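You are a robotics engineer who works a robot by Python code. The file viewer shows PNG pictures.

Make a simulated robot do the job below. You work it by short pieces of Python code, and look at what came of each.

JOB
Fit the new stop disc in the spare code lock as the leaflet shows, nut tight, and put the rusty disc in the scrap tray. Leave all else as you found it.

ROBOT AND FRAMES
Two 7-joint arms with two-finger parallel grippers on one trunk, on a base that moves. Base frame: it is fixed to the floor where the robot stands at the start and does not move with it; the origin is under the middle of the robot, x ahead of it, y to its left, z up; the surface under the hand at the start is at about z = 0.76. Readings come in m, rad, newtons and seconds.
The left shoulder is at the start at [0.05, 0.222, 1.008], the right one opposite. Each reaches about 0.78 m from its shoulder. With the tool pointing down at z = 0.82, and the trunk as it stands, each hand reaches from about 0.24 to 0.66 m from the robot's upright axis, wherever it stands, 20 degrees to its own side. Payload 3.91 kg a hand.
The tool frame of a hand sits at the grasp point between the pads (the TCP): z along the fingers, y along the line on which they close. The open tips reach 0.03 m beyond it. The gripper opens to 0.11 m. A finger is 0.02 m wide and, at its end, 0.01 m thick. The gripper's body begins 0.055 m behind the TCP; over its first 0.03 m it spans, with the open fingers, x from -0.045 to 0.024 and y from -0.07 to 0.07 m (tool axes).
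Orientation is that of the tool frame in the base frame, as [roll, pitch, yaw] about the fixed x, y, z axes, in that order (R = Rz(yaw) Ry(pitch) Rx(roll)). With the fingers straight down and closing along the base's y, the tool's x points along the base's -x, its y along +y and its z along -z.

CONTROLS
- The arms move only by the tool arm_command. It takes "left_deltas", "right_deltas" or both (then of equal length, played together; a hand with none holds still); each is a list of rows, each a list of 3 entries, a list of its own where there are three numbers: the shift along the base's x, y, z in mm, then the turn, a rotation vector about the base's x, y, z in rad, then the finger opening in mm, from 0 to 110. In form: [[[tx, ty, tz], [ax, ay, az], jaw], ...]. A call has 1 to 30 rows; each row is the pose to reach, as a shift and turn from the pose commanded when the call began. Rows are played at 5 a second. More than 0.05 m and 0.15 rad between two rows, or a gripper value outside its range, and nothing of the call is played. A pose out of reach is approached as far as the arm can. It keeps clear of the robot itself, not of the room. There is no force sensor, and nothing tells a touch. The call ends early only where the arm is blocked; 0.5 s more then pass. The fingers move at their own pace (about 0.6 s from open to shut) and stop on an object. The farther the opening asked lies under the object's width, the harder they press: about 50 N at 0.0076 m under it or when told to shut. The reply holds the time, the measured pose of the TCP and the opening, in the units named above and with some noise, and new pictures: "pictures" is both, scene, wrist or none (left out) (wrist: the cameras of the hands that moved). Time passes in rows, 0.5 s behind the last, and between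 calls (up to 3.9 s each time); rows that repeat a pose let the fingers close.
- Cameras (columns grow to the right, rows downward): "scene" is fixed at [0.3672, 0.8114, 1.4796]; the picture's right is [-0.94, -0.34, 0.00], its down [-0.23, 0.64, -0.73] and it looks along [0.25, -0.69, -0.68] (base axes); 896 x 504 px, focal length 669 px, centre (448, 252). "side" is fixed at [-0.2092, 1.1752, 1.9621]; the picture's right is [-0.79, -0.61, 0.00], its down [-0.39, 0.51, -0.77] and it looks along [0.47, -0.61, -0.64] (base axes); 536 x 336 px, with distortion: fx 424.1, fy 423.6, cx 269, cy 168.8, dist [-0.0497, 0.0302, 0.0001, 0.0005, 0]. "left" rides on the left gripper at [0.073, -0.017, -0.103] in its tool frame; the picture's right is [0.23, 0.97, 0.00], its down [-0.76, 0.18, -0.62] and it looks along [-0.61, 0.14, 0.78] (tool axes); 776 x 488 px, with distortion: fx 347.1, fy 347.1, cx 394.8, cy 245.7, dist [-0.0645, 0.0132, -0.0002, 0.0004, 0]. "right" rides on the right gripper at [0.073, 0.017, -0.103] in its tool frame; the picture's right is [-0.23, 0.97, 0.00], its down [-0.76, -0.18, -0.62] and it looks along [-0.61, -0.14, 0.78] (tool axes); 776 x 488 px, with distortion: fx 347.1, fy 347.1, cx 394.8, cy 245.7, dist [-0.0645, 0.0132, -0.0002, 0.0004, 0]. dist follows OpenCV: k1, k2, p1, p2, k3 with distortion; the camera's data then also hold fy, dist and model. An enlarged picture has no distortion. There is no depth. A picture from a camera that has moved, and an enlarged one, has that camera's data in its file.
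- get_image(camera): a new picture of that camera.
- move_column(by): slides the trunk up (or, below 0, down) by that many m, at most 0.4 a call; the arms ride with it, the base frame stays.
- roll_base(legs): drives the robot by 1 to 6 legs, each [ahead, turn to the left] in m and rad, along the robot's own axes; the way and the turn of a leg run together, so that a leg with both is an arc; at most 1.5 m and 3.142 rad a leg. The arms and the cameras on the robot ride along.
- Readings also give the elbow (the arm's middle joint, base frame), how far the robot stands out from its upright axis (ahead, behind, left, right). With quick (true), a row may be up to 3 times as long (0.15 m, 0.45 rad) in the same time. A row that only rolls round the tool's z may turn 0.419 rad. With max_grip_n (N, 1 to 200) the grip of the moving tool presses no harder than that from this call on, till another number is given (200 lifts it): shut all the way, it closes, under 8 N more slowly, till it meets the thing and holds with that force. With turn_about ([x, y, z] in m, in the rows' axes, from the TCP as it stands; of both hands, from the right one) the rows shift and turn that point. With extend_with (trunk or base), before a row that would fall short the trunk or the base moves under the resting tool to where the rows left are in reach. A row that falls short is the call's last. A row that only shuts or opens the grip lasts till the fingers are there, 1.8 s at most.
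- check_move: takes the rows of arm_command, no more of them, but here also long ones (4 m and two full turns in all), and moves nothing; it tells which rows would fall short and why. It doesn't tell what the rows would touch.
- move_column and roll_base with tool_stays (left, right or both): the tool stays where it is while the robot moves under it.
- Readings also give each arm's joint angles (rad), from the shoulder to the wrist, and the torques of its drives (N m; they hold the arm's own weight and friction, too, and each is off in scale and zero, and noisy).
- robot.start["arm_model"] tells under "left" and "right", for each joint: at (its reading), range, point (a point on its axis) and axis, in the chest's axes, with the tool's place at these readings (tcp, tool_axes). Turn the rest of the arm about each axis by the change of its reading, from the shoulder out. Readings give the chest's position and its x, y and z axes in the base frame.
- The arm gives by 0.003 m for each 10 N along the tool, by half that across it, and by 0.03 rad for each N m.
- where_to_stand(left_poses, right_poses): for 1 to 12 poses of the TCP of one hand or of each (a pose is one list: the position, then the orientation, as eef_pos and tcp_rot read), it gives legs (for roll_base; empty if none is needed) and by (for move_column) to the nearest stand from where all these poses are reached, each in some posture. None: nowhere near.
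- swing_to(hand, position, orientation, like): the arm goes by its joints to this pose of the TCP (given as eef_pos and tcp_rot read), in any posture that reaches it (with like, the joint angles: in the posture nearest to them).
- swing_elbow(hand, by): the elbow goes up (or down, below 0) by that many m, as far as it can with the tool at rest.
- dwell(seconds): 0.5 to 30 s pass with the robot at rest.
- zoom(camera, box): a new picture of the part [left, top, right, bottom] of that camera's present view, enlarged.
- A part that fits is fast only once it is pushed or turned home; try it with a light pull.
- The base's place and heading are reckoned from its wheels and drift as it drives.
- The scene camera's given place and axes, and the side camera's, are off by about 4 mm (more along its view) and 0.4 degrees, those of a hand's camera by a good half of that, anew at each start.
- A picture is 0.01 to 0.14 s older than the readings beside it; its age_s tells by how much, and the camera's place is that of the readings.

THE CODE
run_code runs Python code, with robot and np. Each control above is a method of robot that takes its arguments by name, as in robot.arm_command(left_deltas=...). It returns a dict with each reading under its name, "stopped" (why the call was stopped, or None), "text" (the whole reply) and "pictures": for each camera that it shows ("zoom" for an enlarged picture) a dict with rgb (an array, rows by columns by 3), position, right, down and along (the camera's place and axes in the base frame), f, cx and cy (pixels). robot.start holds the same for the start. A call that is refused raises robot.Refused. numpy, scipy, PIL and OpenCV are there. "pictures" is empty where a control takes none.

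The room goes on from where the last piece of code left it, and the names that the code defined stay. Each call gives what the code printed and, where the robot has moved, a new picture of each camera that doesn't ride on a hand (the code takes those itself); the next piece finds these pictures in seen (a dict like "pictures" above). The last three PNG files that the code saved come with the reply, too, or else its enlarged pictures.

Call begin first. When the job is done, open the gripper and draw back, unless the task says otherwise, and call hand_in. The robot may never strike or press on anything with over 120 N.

Request:
begin()

```text
The code runs in /workdir/runs/start0.
time_s: 0.0
left_eef_pos: [0.4497, 0.1195, 0.9959]
left_tcp_rot: [-3.14, 0.0, 3.141]
left_finger_gap: 0.1097
left_joint angles: [1.84, 0.508, -1.358, 1.534, -1.335, 1.916, -2.049]
left_joint torques: [11.55, -0.34, 5.15, -0.48, 0.1, 0.0, 0.13]
left_elbow: [0.3097, 0.3495, 1.0844]
right_eef_pos: [0.3925, -0.2539, 0.9911]
right_tcp_rot: [3.141, 0.001, 3.141]
right_finger_gap: 0.1101
right_joint angles: [-0.454, 2.349, 0.698, 1.85, -0.888, 1.47, -2.456]
right_joint torques: [10.67, 4.76, 5.28, -4.6, 0.06, 0.05, -0.06]
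right_elbow: [0.1593, -0.4239, 1.1978]
trunk travel left (down, up): [-0.25, 0.232]
robot x, y, heading: [0.0009, -0.0031, 0.001]
stands out: [0.496, 0.293, 0.417, 0.5]
chest position: [0.0009, 0.0001, 1.0076]
chest axes: [[1.0, 0.0, 0.0], [0.0, 1.0, 0.0], [0.0, 0.0, 1.0]]
at 0 s; pictures: scene, side
```

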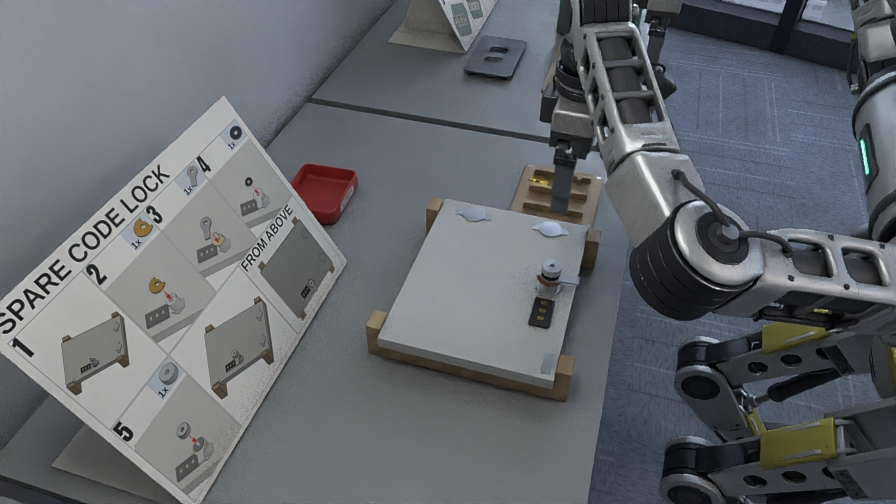

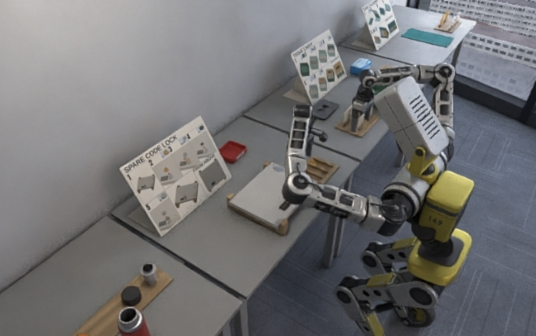

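```python
from PIL import Image
import cv2
def save(p,name):
    Image.fromarray(np.asarray(p['rgb']).astype(np.uint8)).save(name)
print(robot.start.keys())
print(robot.start['arm_model'])
r=robot.zoom(camera='scene',box=[0,90,360,504]); save(r['pictures']['zoom'],'a.png'); print(r['pictures']['zoom']['rgb'].shape)
r=robot.get_image(camera='left'); save(r['pictures']['left'],'b.png')
r=robot.get_image(camera='right'); save(r['pictures']['right'],'c.png')
```

```text
dict_keys(['stopped', 'text', 'time_s', 'left_eef_pos', 'left_tcp_rot', 'left_finger_gap', 'left_joint angles', 'left_joint torques', 'left_elbow', 'right_eef_pos', 'right_tcp_rot', 'right_finger_gap', 'right_joint angles', 'right_joint torques', 'right_elbow', 'trunk travel left (down, up)', 'robot x, y, heading', 'stands out', 'chest position', 'chest axes', 'pictures', 'arm_model'])
{'left': {'at': [1.83993, 0.50859, -1.35787, 1.53397, -1.33465, 1.91602, -2.04867], 'range': [[-1.15192, 2.96706], [-0.40143, 2.56563], [-2.56563, 2.56563], [0.03491, 2.51327], [-2.86234, 2.86234], [-2.00713, 2.00713], [-3.00197, 3.00197]], 'point': [[0.05, 0.1578, 0.0], [0.05, 0.2222, 0.0], [0.1252, 0.2657, 0.0207], [0.3086, 0.3501, 0.0757], [0.3651, 0.2835, 0.1113], [0.45, 0.1199, 0.1776], [0.45, 0.1199, 0.1226]], 'axis': [[0.0, -1.0, 0.0], [-0.2659, 0.0, 0.964], [-0.842, -0.4869, -0.2322], [0.3591, -0.1846, -0.9149], [-0.4334, 0.8352, -0.3386], [0.8876, 0.4605, -0.0002], [0.0002, 0.0002, 1.0]], 'slides': [False, False, False, False, False, False, False], 'tcp': [0.45, 0.1199, -0.0124], 'tool_axes': [[-1.0, -0.0007, 0.0002], [-0.0007, 1.0, -0.0002], [-0.0002, -0.0002, -1.0]]}, 'right': {'at': [-0.45344, 2.34974, 0.69883, 1.84918, -0.8875, 1.46957, -2.45515], 'range': [[-1.15192, 2.96706], [-0.40143, 2.56563], [-2.56563, 2.56563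], [0.03491, 2.51327], [-2.86234, 2.86234], [-2.00713, 2.00713], [-3.00197, 3.00197]], 'point': [[0.05, -0.1578, 0.0], [0.05, -0.2222, 0.0], [0.0775, -0.2858, 0.0564], [0.1594, -0.425, 0.1895], [0.2411, -0.3781, 0.1928], [0.3919, -0.2547, 0.1731], [0.392, -0.2547, 0.1181]], 'axis': [[0.0, -1.0, 0.0], [-0.8989, 0.0, 0.4381], [0.3078, -0.7117, 0.6315], [-0.3396, 0.5379, 0.7716], [0.77, 0.6301, -0.1004], [-0.6333, 0.7739, 0.0], [0.0006, 0.0005, -1.0]], 'slides': [False, False, False, False, False, False, False], 'tcp': [0.392, -0.2546, -0.0169], 'tool_axes': [[-1.0, 0.0006, -0.0006], [0.0006, 1.0, 0.0005], [0.0006, 0.0005, -1.0]]}}
(504, 896, 3)
at 0 s; pictures: a.png, b.png, c.png
```

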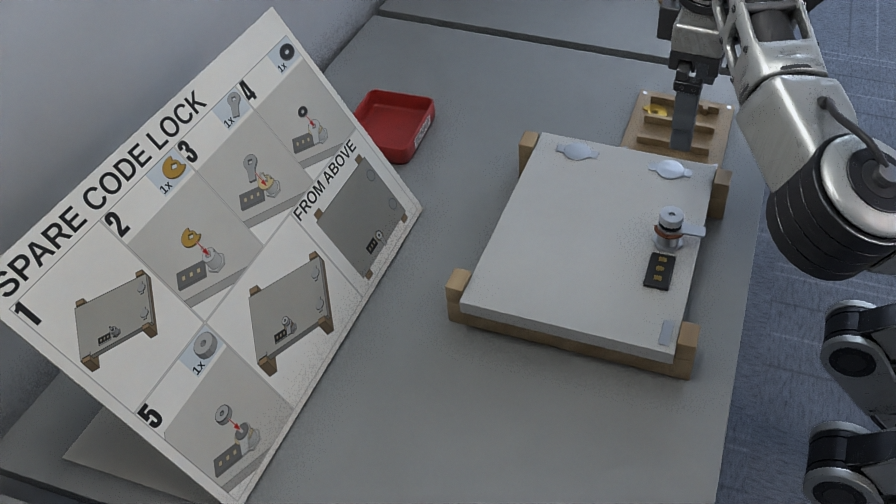

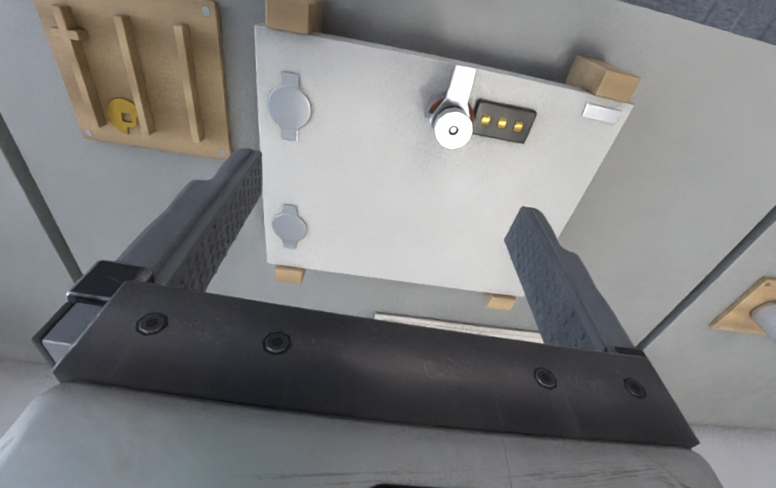

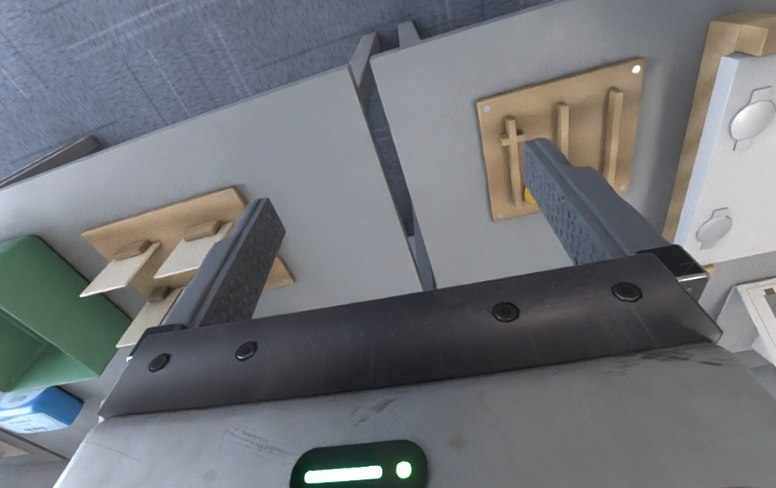

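```python
def Z(cam,box,name):
    r=robot.zoom(camera=cam,box=box); p=r['pictures']['zoom']; save(p,name); return p
p=Z('scene',[80,210,240,350],'a.png')
p=Z('scene',[160,110,310,290],'b.png')
p=Z('scene',[110,350,250,500],'c.png')
```

```text
at 0 s; pictures: a.png, b.png, c.png
```

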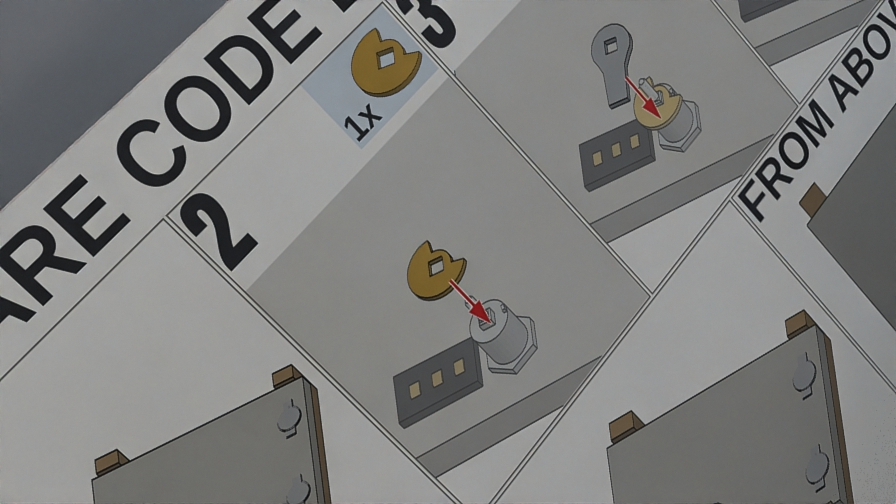

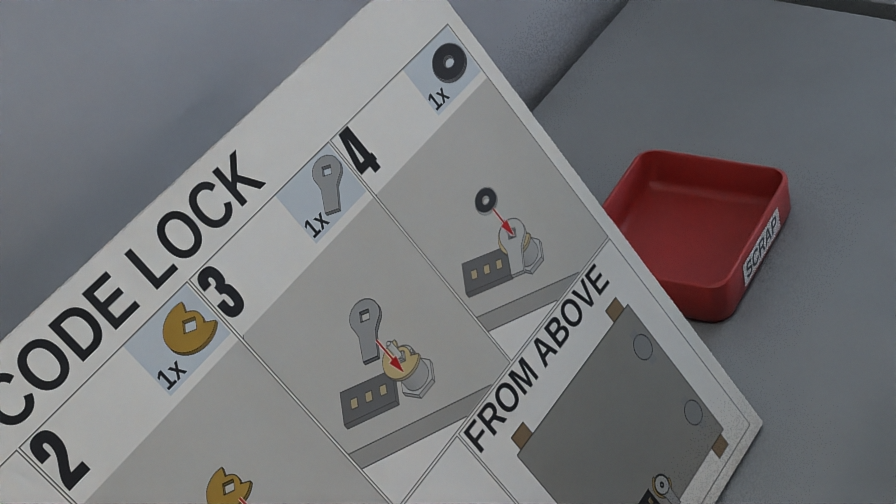

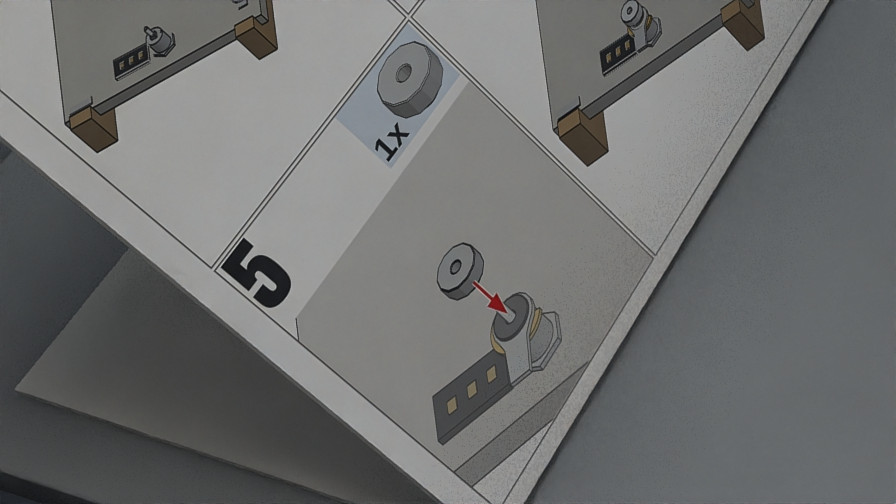

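```python
p=Z('scene',[190,290,290,400],'a.png')
p=Z('scene',[245,210,350,325],'b.png')
p=Z('scene',[490,245,610,335],'c.png')
```

```text
at 0 s; pictures: a.png, b.png, c.png
```

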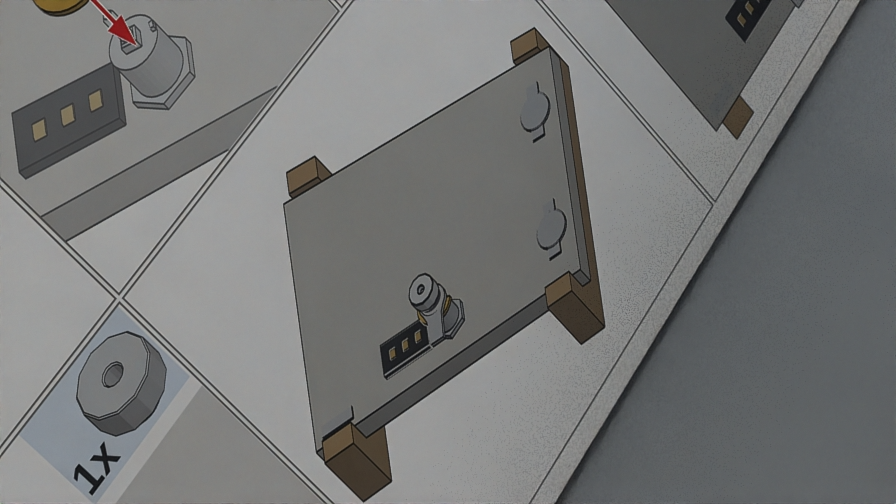

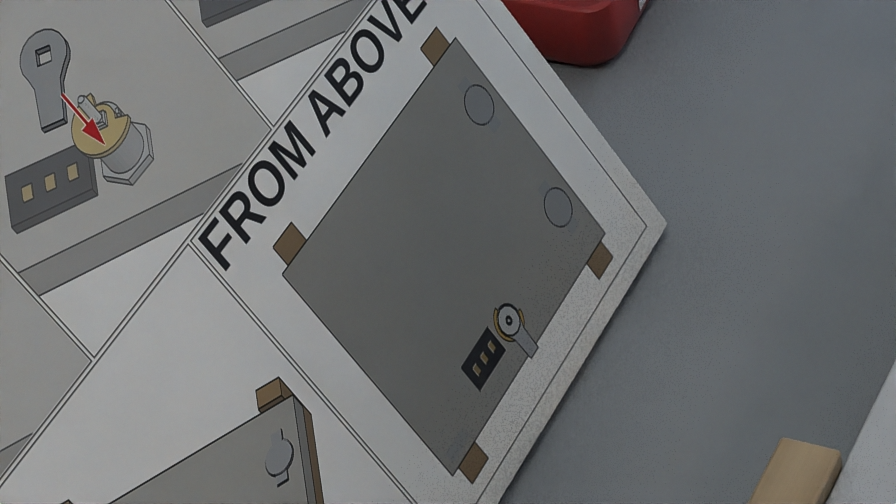

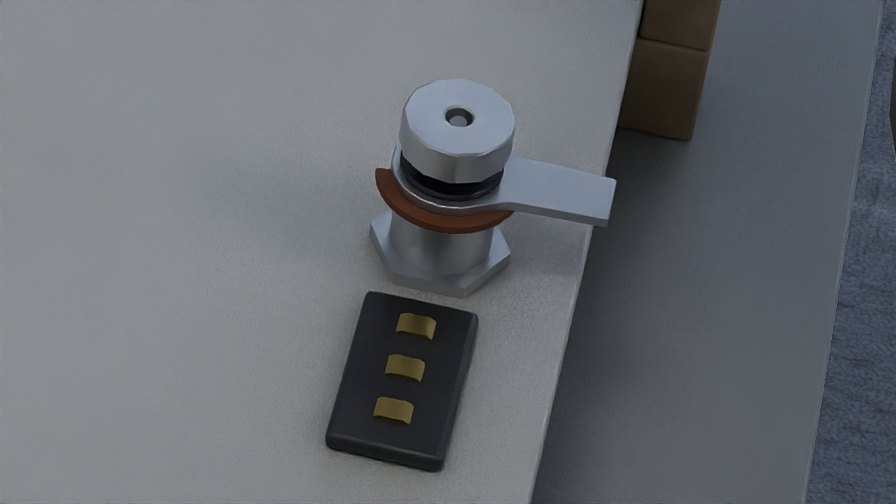

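```python
p=Z('left',[400,55,540,160],'a.png'); print({k:v for k,v in p.items() if k!='rgb'})
p=Z('left',[20,0,250,170],'b.png')
p=Z('scene',[505,155,615,235],'c.png')
```

```text
{'position': array([0.3753, 0.1024, 1.0988]), 'right': array([-2.291e-01,  9.734e-01,  1.000e-04]), 'down': array([0.7607, 0.179 , 0.624 ]), 'along': array([ 0.6074,  0.143 , -0.7814]), 'f': 1534.9, 'cx': 46.0, 'cy': 867.7, 'age_s': 0.024}
at 0 s; pictures: a.png, b.png, c.png
```

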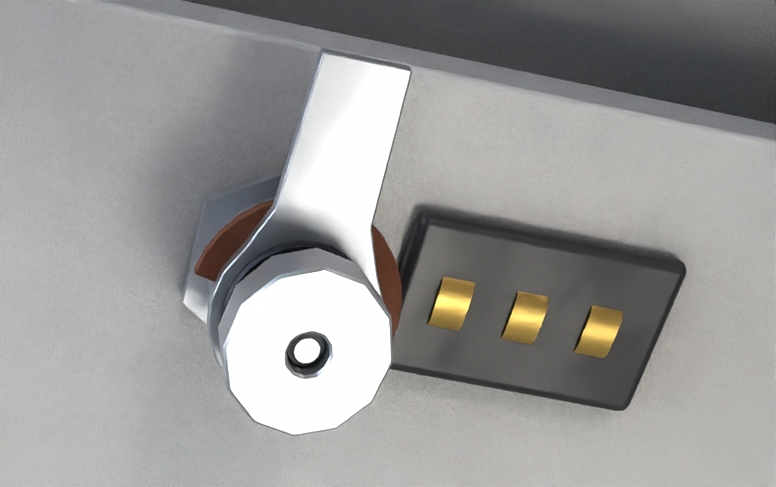

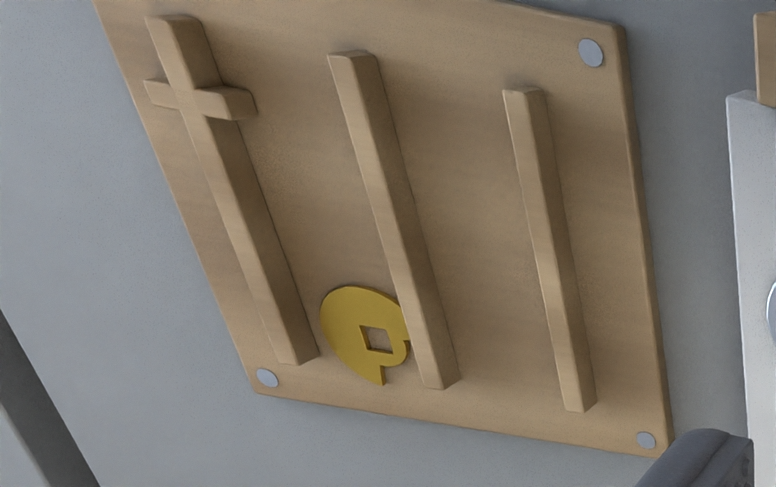

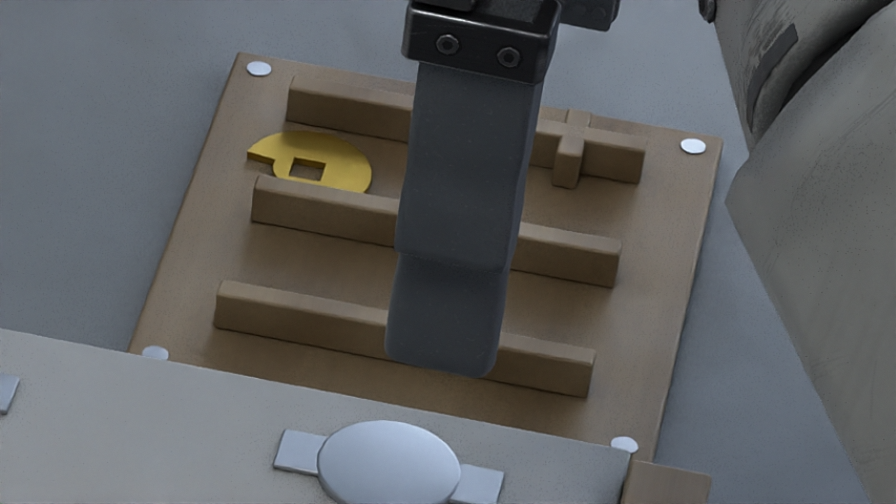

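```python
from scipy.spatial.transform import Rotation as Rot
np.set_printoptions(precision=4,suppress=True)
def ray(p,u,v):
    f=p['f']; fy=p.get('fy',f) or f
    if p.get('dist') is not None:
        K=np.array([[f,0,p['cx']],[0,fy,p['cy']],[0,0,1.]])
        x,y=cv2.undistortPoints(np.array([[[u,v]]],float),K,np.array(p['dist'],float))[0,0]
    else:
        x=(u-p['cx'])/f; y=(v-p['cy'])/fy
    d=np.array(p['right'])*x+np.array(p['down'])*y+np.array(p['along'])
    return np.array(p['position'],float), d/np.linalg.norm(d)
def proj(p,X):
    X=np.atleast_2d(np.array(X,float))-np.array(p['position'])
    c=np.stack([X@np.array(p['right']),X@np.array(p['down']),X@np.array(p['along'])],1)
    f=p['f']; fy=p.get('fy',f) or f
    K=np.array([[f,0,p['cx']],[0,fy,p['cy']],[0,0,1.]])
    d=np.array(p['dist'],float) if p.get('dist') is not None else np.zeros(5)
    return cv2.projectPoints(c,np.zeros(3),np.zeros(3),K,d)[0][:,0]
def onz(p,u,v,z):
    o,d=ray(p,u,v); return o+d*(z-o[2])/d[2]
def tri(*obs):
    A=np.zeros((3,3));b=np.zeros(3); rs=[]
    for p,u,v in obs:
        o,d=ray(p,u,v); M=np.eye(3)-np.outer(d,d); A+=M;b+=M@o; rs.append((o,d))
    X=np.linalg.solve(A,b)
    return X,[round(float(np.linalg.norm(np.cross(X-o,d)))*1000,2) for o,d in rs]
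ps=Z('scene',[490,245,610,335],'x.png'); pl=Z('left',[400,55,540,160],'x.png')
print('nut top',tri((ps,459,118),(pl,308,352)))
print('cam tip',tri((ps,616,180),(pl,323,51)),tri((ps,608,219),(pl,411,67)))
print('wheels',tri((ps,416,325),(pl,453,303)),tri((ps,394,408),(pl,600,331)))
ps2=Z('scene',[505,155,615,235],'x.png'); pl2=Z('left',[20,0,250,170],'x.png')
print('rack screws',tri((ps2,259,68),(pl2,267,378)),tri((ps2,155,353),(pl2,646,440)),tri((ps2,624,444),(pl2,591,52)))
print('disc hole',tri((ps2,308,169),(pl2,377,339)), tri((ps2,248,152),(pl2,382,385)))
print('rib ends',tri((ps2,222,284),(pl2,573,410)),tri((ps2,258,177),(pl2,433,388)),tri((ps2,592,355),(pl2,514,90)))
S0=robot.start['pictures']['scene']; print({k:v for k,v in S0.items() if k!='rgb'})
L0=robot.get_image(camera='left')['pictures']['left'];print({k:v for k,v in L0.items() if k!='rgb'})
print('panel corners',tri((S0,445,199),(L0,267,263)),tri((S0,590,227),(L0,255,26)),tri((S0,554,380),(L0,633,104)))
print('tray',onz(S0,325,190,0.77))
import os; os.remove('x.png')
```

```text
nut top (array([0.4516, 0.1625, 0.8595]), [0.76, 0.76])
cam tip (array([0.4133, 0.1536, 0.8433]), [0.95, 0.95]) (array([0.4124, 0.1673, 0.8433]), [1.03, 1.03])
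wheels (array([0.4499, 0.1947, 0.8204]), [1.15, 1.15]) (array([0.4485, 0.2225, 0.8208]), [1.17, 1.17])
rack screws (array([ 0.5604, -0.1698,  0.7716]), [1.2, 1.2]) (array([ 0.5536, -0.0358,  0.7718]), [1.32, 1.32]) (array([ 0.4299, -0.0417,  0.7718]), [1.24, 1.24])
disc hole (array([ 0.5349, -0.1251,  0.7738]), [1.23, 1.23]) (array([ 0.5528, -0.1283,  0.7729]), [1.17, 1.17])
rib ends (array([ 0.5417, -0.056 ,  0.783 ]), [1.34, 1.34]) (array([ 0.5442, -0.1033,  0.7839]), [1.46, 1.46]) (array([ 0.4432, -0.06  ,  0.7833]), [1.56, 1.56])
{'position': array([0.3672, 0.8114, 1.4796]), 'right': array([-0.9416, -0.3366,  0.    ]), 'down': array([-0.2291,  0.6408, -0.7327]), 'along': array([ 0.2467, -0.6899, -0.6806]), 'f': 669.1, 'cx': 448.0, 'cy': 252.0, 'age_s': 0.016}
{'position': array([0.3753, 0.1024, 1.0988]), 'right': array([-0.2291,  0.9734,  0.0001]), 'down': array([0.7607, 0.179 , 0.624 ]), 'along': array([ 0.6074,  0.143 , -0.7814]), 'f': 347.1, 'cx': 394.8, 'cy': 245.7, 'fy': 347.1, 'dist': array([-0.0645,  0.0132, -0.0002,  0.0004,  0.    ]), 'model': 'radial', 'age_s': 0.024}
panel corners (array([0.654 , 0.0222, 0.814 ]), [0.93, 0.93]) (array([0.4239, 0.0115, 0.8143]), [0.27, 0.27]) (array([0.4095, 0.3089, 0.8149]), [1.18, 1.18])
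tray [0.878  0.0153 0.77  ]
at 0 s; pictures: 015_zoom.png, 016_zoom.png, 017_zoom.png
```

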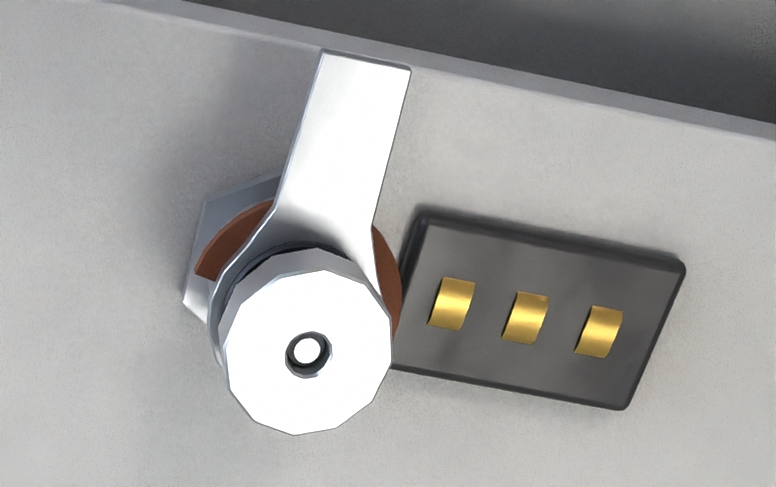

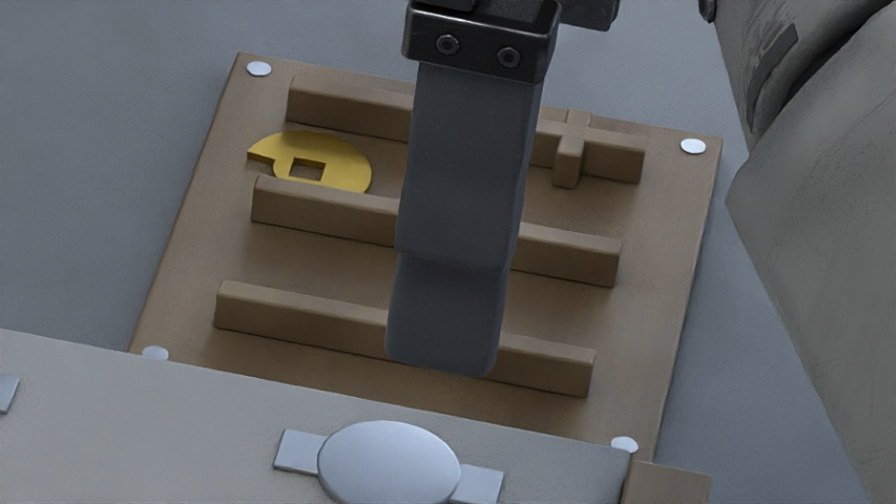

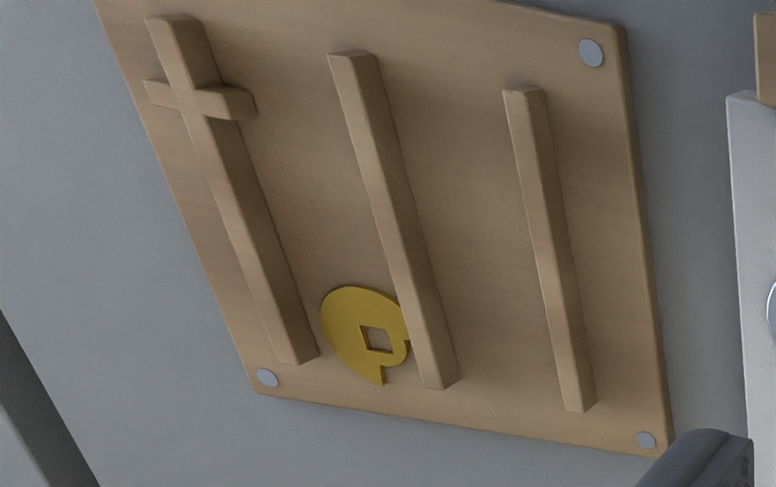

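```python
# leaflet plane
SD=robot.start['pictures']['side']
def tiles(cam,x0,y0,x1,y1,w,h):
    out=[]
    for y in np.arange(y0,y1,h*0.9):
        for x in np.arange(x0,x1,w*0.9):
            out.append(robot.zoom(camera=cam,box=[float(x),float(min(y,504-h)),float(x+w),float(min(y,504-h)+h)])['pictures']['zoom'])
    return out
T=tiles('scene',0,95,340,500,149,84)
print(len(T))
# mosaic at 6x
M=np.zeros((504*6,360*6,3),np.uint8)
for p in T:
    s=p['f']/S0['f']
    A=np.array([[6/s,0,6*(S0['cx']-p['cx']/s)],[0,6/s,6*(S0['cy']-p['cy']/s)]])
    w=cv2.warpAffine(np.asarray(p['rgb']),A,(M.shape[1],M.shape[0])); m=cv2.warpAffine(np.full((504,896),255,np.uint8),A,(M.shape[1],M.shape[0]))
    m=cv2.erode(m,np.ones((5,5),np.uint8))>0
    M[m]=w[m]
src=np.float32([[-33,318],[224,96],[346,261],[196,509]])*6
Wd,Hd=2100,1500
H=cv2.getPerspectiveTransform(src,np.float32([[0,0],[Wd,0],[Wd,Hd],[0,Hd]]))
LF=cv2.warpPerspective(M,H,(Wd,Hd),flags=cv2.INTER_CUBIC)
LF=np.clip(LF*1.5,0,255).astype(np.uint8)
Image.fromarray(LF).resize((1400,1000)).save('a.png')
```

```text
18
at 0 s; pictures: a.png
```

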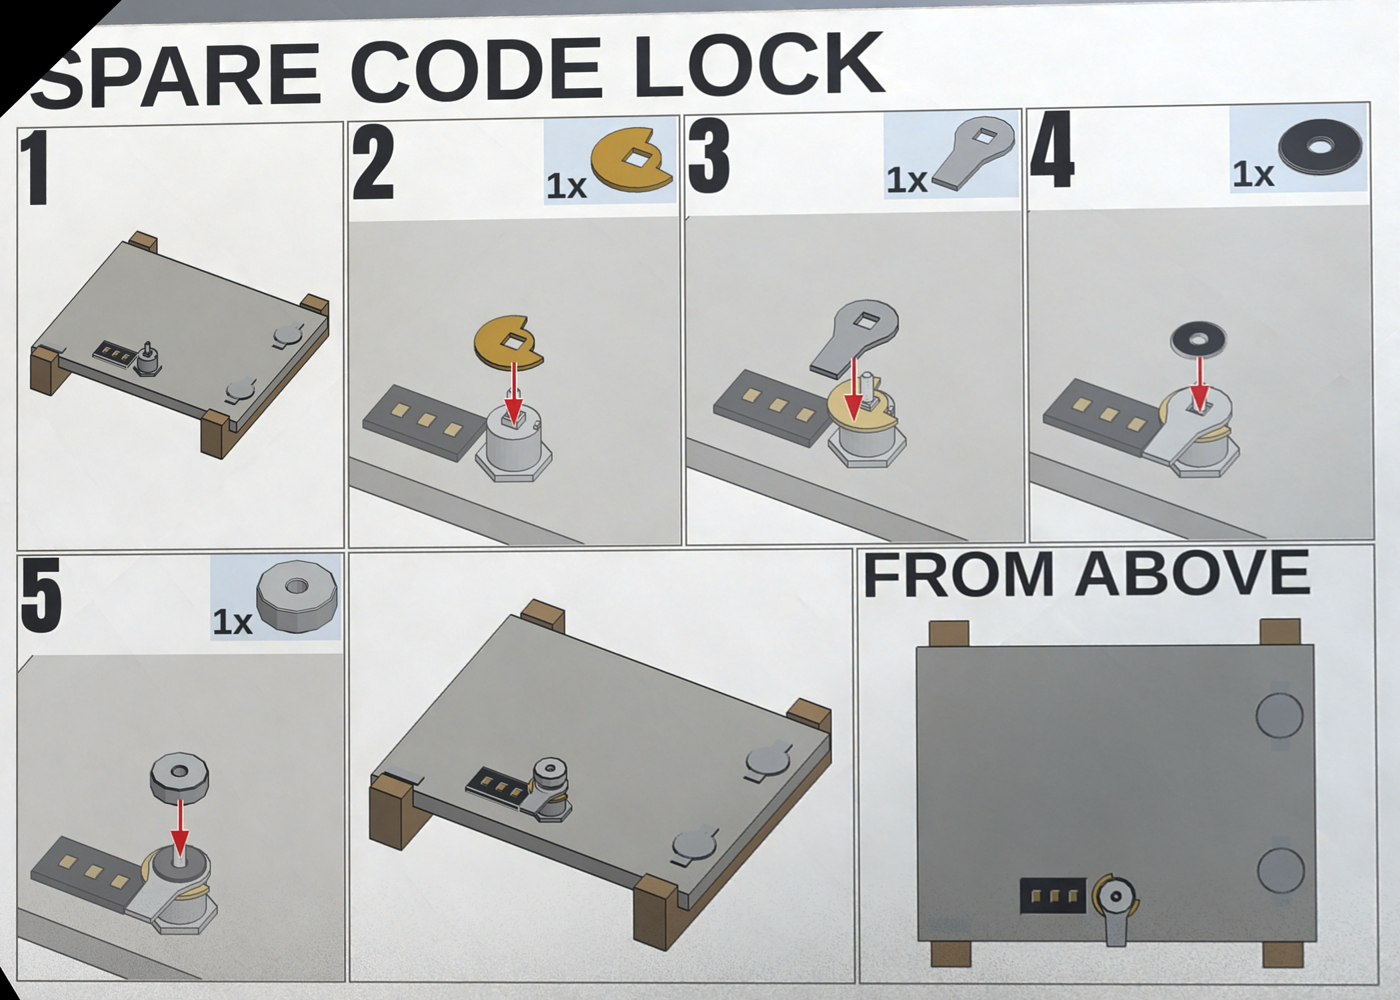

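```python
def crop(img,box,s,name):
    im=Image.fromarray(np.asarray(img)).crop(box); im.resize((int(im.width*s),int(im.height*s)),Image.LANCZOS).save(name)
crop(LF,(530,160,1540,760),1.5,'a.png')
crop(LF,(1500,1270,1800,1450),4,'b.png')
crop(LF,(1540,420,1960,760),2.5,'c.png')
```

```text
at 0 s; pictures: a.png, b.png, c.png
```

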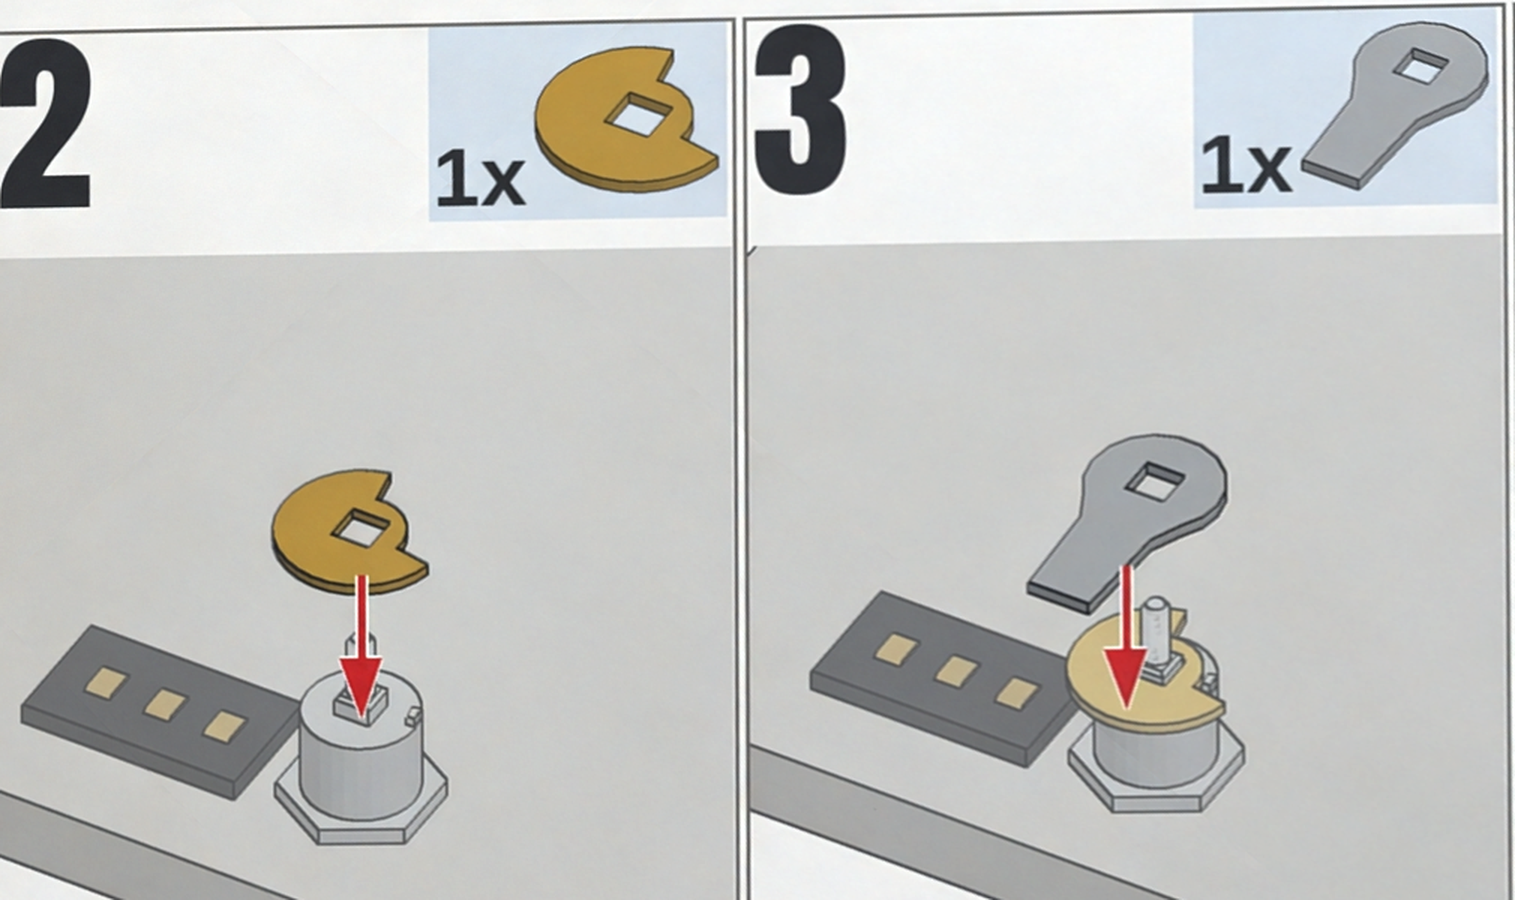

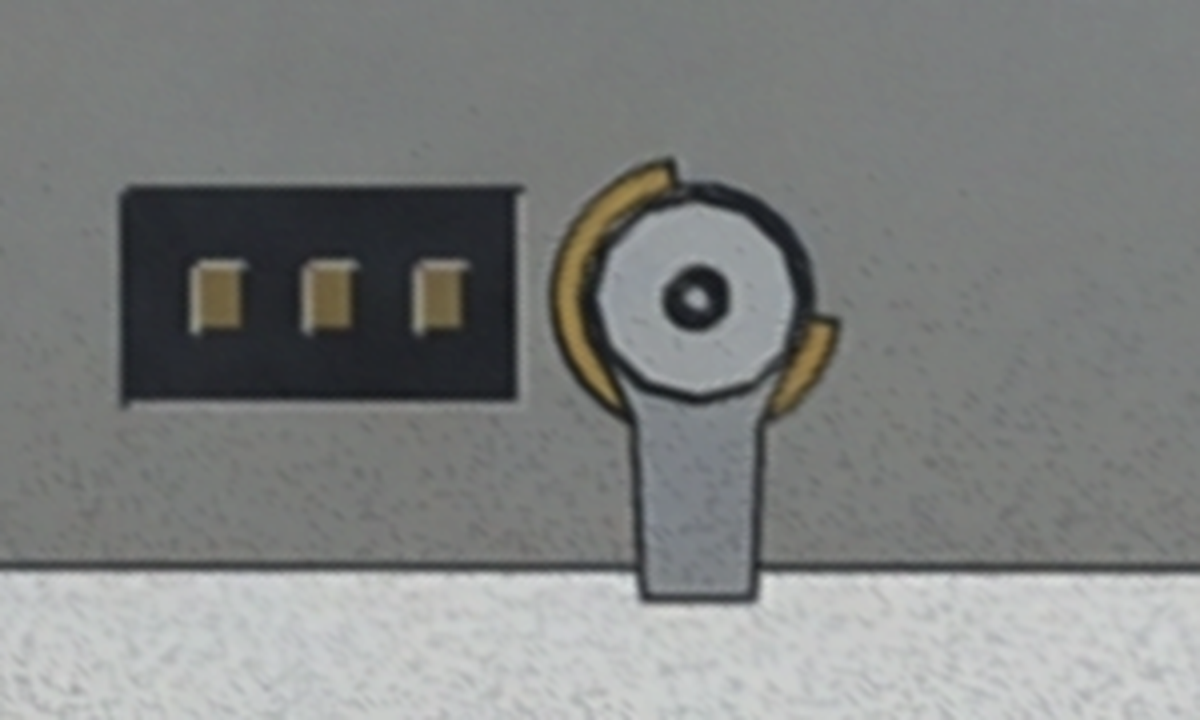

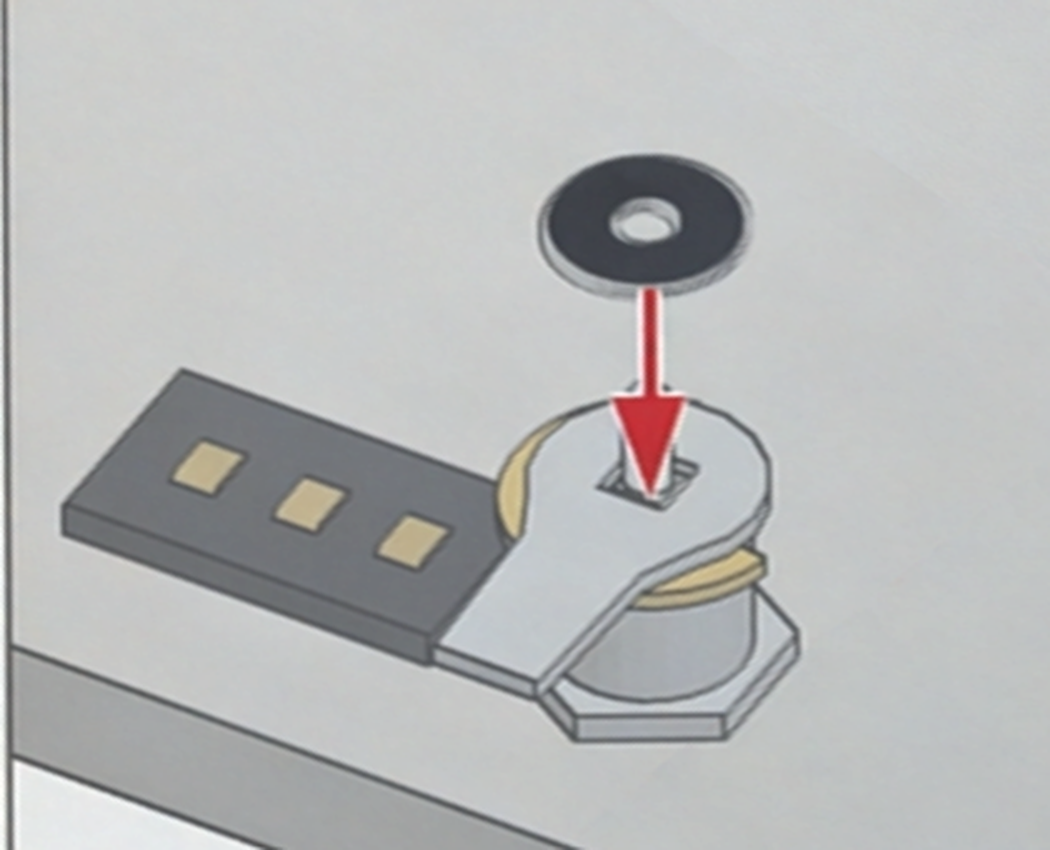

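```python
R0=np.diag([-1.,1,-1])
def Rz(a): return Rot.from_rotvec([0,0,a]).as_matrix()
def RY(deg): return Rz(np.radians(deg))@R0
def pose(r,h='left'):
    return np.array(r[h+'_eef_pos'],float), Rot.from_euler('xyz',r[h+'_tcp_rot']).as_matrix()
def yawof(R):
    M=R@R0.T; return np.degrees(np.arctan2(M[1,0],M[0,0]))
cmd={'left':[np.array([0.45,0.1199,0.9952]),R0.copy(),110.],'right':[np.array([0.392,-0.2546,0.9907]),R0.copy(),110.]}
last={}
def show(r,h='left'):
    p,R=pose(r,h); e=Rot.from_matrix(R@cmd[h][1].T).as_rotvec()
    print(h,'t',r.get('time_s'),'pos',p,'yaw %.1f'%yawof(R),'err mm',np.round((p-cmd[h][0])*1000,1),'rot err deg',np.round(np.degrees(e),2),'gap %.1f'%(r[h+'_finger_gap']*1000),'stopped',r['stopped'])
    print('   q',np.round(r[h+'_joint angles'],2),'tau',np.round(r[h+'_joint torques'],2))
def play(h,poses,verbose=True,**kw):
    # poses: list of (pos,R,jaw), absolute
    r=None
    for i in range(0,len(poses),30):
        ch=poses[i:i+30]; p0,Rc,_=cmd[h]
        rows=[[[float(x) for x in (p-p0)*1000],[float(x) for x in Rot.from_matrix(R@Rc.T).as_rotvec()],float(j)] for p,R,j in ch]
        r=robot.arm_command(**{h+'_deltas':rows},**kw)
        cmd[h]=[np.array(ch[-1][0],float),ch[-1][1].copy(),ch[-1][2]]
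        last['r']=r
        if r['stopped']:
            show(r,h); print(r['text']); p,R=pose(r,h); cmd[h][0]=p; cmd[h][1]=R
            raise RuntimeError('stopped')
    if verbose: show(r,h)
    return r
def seg(a,b,step=0.03,rstep=0.13,n=None):
    rv=Rot.from_matrix(b[1]@a[1].T).as_rotvec()
    if n is None: n=max(1,int(np.ceil(np.linalg.norm(b[0]-a[0])/step-1e-9)),int(np.ceil(np.linalg.norm(rv)/rstep-1e-9)))
    return [(a[0]+(b[0]-a[0])*k/n,Rot.from_rotvec(rv*k/n).as_matrix()@a[1],b[2]) for k in range(1,n+1)]
def go(pos=None,R=None,jaw=None,h='left',step=0.03,rstep=0.13,hold=0,n=None,**kw):
    a=cmd[h]; b=[a[0] if pos is None else np.array(pos,float),a[1] if R is None else R,a[2] if jaw is None else jaw]
    P=seg(a,b,step,rstep,n); P+= [P[-1]]*hold
    return play(h,P,**kw)
def img(cam='left',name=None):
    r=robot.get_image(camera=cam); p=r['pictures'][cam]; p['r']=r
    if name: save(p,name)
    return p
def ZA(cam,X,half,name=None):
    # zoom about a world point; half = half-width in px of the full picture
    p=img(cam); u,v=proj(p,X)[0]; Hh,Ww=p['rgb'].shape[:2]; hv=half*Hh/Ww
    u=min(max(u,half),Ww-half); v=min(max(v,hv),Hh-hv)
    r=robot.zoom(camera=cam,box=[float(u-half),float(v-hv),float(u+half),float(v+hv)]); z=r['pictures']['zoom']; z['r']=r
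    if name: save(z,name)
    return z
LK=np.array([0.4516,0.1625,0.85])
r=go([0.4516,0.1625,0.925],hold=2)
print(r['text'])
p=img('left','a.png'); print(p['r']['text'])
z1=ZA('left',LK,80,'b.png')
print([k for k in z1['r']])
```

```text
left t 1.1 pos [0.4521 0.1623 0.9243] yaw -0.0 err mm [ 0.5 -0.2 -0.7] rot err deg [-0.09  0.   -0.03] gap 109.7 stopped None
   q [ 1.8   0.68 -1.53  1.68 -1.37  1.73 -2.12] tau [11.21 -0.74  5.6  -0.58  0.08  0.05  0.2 ]
time_s: 1.1
left_eef_pos: [0.4521, 0.1623, 0.9243]
left_tcp_rot: [-3.14, 0.0, 3.141]
left_finger_gap: 0.1097
left_joint angles: [1.799, 0.682, -1.531, 1.682, -1.372, 1.733, -2.121]
left_joint torques: [11.21, -0.74, 5.6, -0.58, 0.08, 0.05, 0.2]
left_elbow: [0.2875, 0.391, 1.0624]
right_eef_pos: [0.3925, -0.2541, 0.9911]
right_tcp_rot: [3.141, 0.001, 3.141]
right_finger_gap: 0.1101
right_joint angles: [-0.454, 2.349, 0.698, 1.85, -0.888, 1.47, -2.456]
right_joint torques: [10.31, 5.09, 5.16, -4.36, 0.09, 0.06, 0.0]
right_elbow: [0.1593, -0.4239, 1.1978]
left joints allow a turn about the tool's z of: [0.873, -5.236]
trunk travel left (down, up): [-0.25, 0.232]
robot x, y, heading: [0.0009, -0.0031, 0.001]
stands out: [0.499, 0.293, 0.457, 0.5]
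chest position: [0.0009, 0.0, 1.0077]
chest axes: [[1.0, 0.0, 0.0], [0.0, 1.0, 0.0001], [0.0, -0.0001, 1.0]]
taken
['stopped', 'text', '4.75 times; it has an f, cx and cy of its own', 'pictures']
at 1 s; pictures: scene, side, a.png, b.png
```

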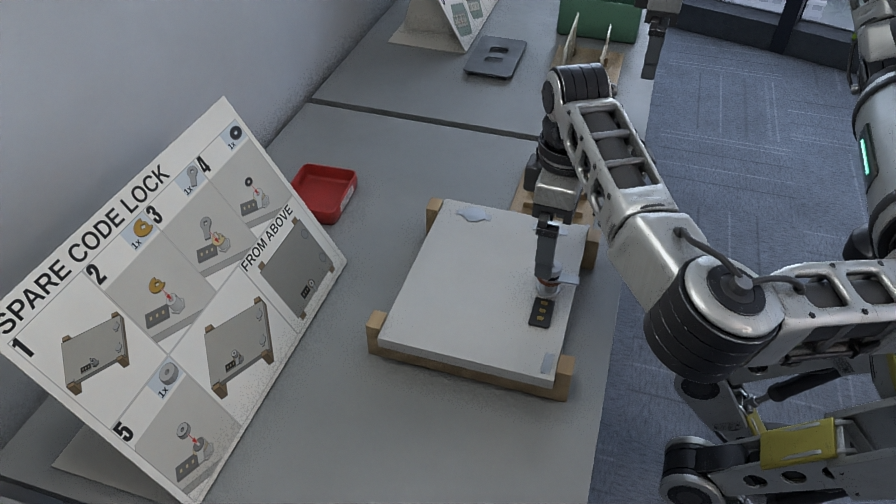

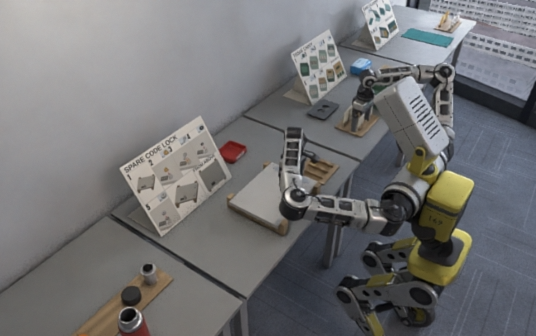

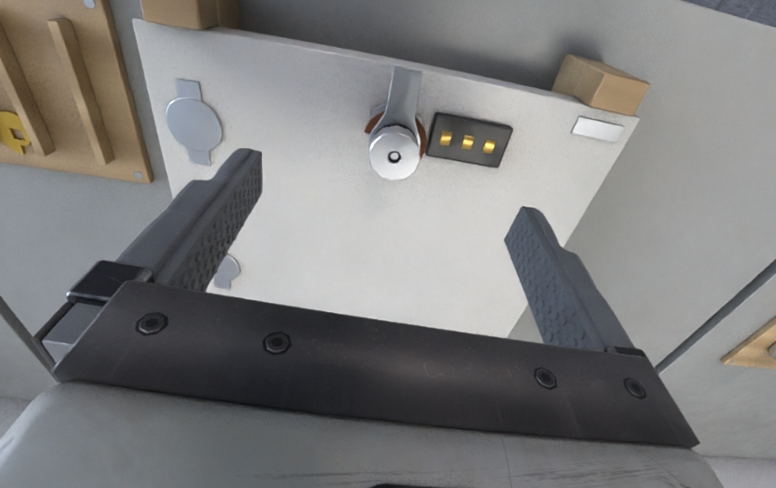

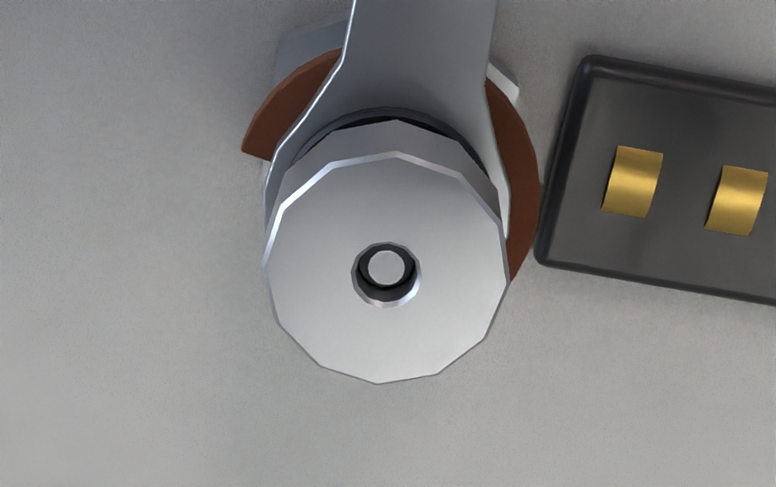

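```python
def yawto(deg,pos=None,jaw=None,h='left',rstep=0.4,hold=1,**kw):
    # pure roll about vertical from tracked unwrapped yaw
    y0=cmd.get(h+'_yaw',0.); a=cmd[h]
    n=max(1,int(np.ceil(abs(np.radians(deg-y0))/rstep)))
    j=a[2] if jaw is None else jaw
    P=[(a[0].copy(),RY(y0+(deg-y0)*k/n),j) for k in range(1,n+1)]
    # keep each call under 170 deg
    per=max(1,int(2.9/(abs(np.radians(deg-y0))/n+1e-9))); per=min(per,25)
    r=None
    for i in range(0,n,per):
        ch=P[i:i+per]
        if i+per>=n: ch=ch+[ch[-1]]*hold
        r=play(h,ch,verbose=False,**kw)
    cmd[h+'_yaw']=deg
    if pos is not None: r=go(pos,h=h,hold=hold,verbose=False)
    return r
CAL=[]
ST=np.array([0.4516,0.1625,0.857])
def grab(X=ST,half=65):
    r=robot.dwell(seconds=0.5)
    z=ZA('left',X,half); z['tcp']=pose(r); z['cmd']=(cmd['left'][0].copy(),cmd['left'][1].copy()); z['q']=r['left_joint angles']; return z
for y in [0,60,120,180,240,-40]:
    r=yawto(y); show(r); CAL.append(grab())
yawto(0)
def montage(ims,cols,name,s=1.0):
    ims=[np.asarray(i['rgb'] if isinstance(i,dict) else i) for i in ims]
    h,w=ims[0].shape[:2]; rows=(len(ims)+cols-1)//cols
    Mo=np.zeros((rows*h,cols*w,3),np.uint8)
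    for k,i in enumerate(ims): Mo[k//cols*h:k//cols*h+h,k%cols*w:k%cols*w+w]=i
    im=Image.fromarray(Mo)
    if s!=1: im=im.resize((int(im.width*s),int(im.height*s)),Image.LANCZOS)
    im.save(name)
montage(CAL,2,'a.png')
```

```text
left t 1.6 pos [0.4521 0.1624 0.9245] yaw -0.0 err mm [ 0.5 -0.1 -0.5] rot err deg [-0.09  0.   -0.03] gap 109.7 stopped None
   q [ 1.8   0.68 -1.53  1.68 -1.37  1.73 -2.12] tau [11.82 -0.88  5.86 -0.55  0.11  0.03  0.23]
left t 3.2 pos [0.4521 0.1621 0.9247] yaw 60.4 err mm [ 0.5 -0.4 -0.3] rot err deg [0.05 0.08 0.42] gap 109.7 stopped None
   q [ 1.86  0.68 -1.6   1.68 -1.33  1.7  -1.08] tau [11.83 -1.01  5.59 -0.63  0.12 -0.09  0.19]
left t 4.6 pos [0.4514 0.1626 0.9249] yaw 120.1 err mm [-0.2  0.1 -0.1] rot err deg [0.05 0.26 0.07] gap 109.7 stopped None
   q [ 1.91  0.68 -1.68  1.68 -1.29  1.65 -0.04] tau [11.59 -0.71  5.69 -0.95  0.15  0.02  0.24]
left t 6.1 pos [0.4524 0.1632 0.9254] yaw -179.8 err mm [0.8 0.7 0.4] rot err deg [-0.26  0.06  0.17] gap 109.7 stopped None
   q [ 1.97  0.67 -1.76  1.68 -1.25  1.6   0.99] tau [11.56 -0.82  5.54 -1.06  0.09  0.03  0.12]
left t 7.6 pos [0.4522 0.1635 0.9254] yaw -119.7 err mm [0.6 1.  0.4] rot err deg [-0.15 -0.15  0.28] gap 109.7 stopped None
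   q [ 2.04  0.66 -1.85  1.69 -1.21  1.54  2.02] tau [11.75 -1.25  5.49 -1.4   0.12  0.04  0.11]
left t 11.6 pos [0.4519 0.1621 0.9259] yaw -40.0 err mm [ 0.3 -0.4  0.9] rot err deg [-0.23  0.04  0.03] gap 109.7 stopped None
   q [ 1.79  0.68 -1.5   1.68 -1.38  1.75 -2.81] tau [11.33 -0.14  6.   -0.03  0.08  0.04  0.16]
at 13 s; pictures: scene, side, a.png
```

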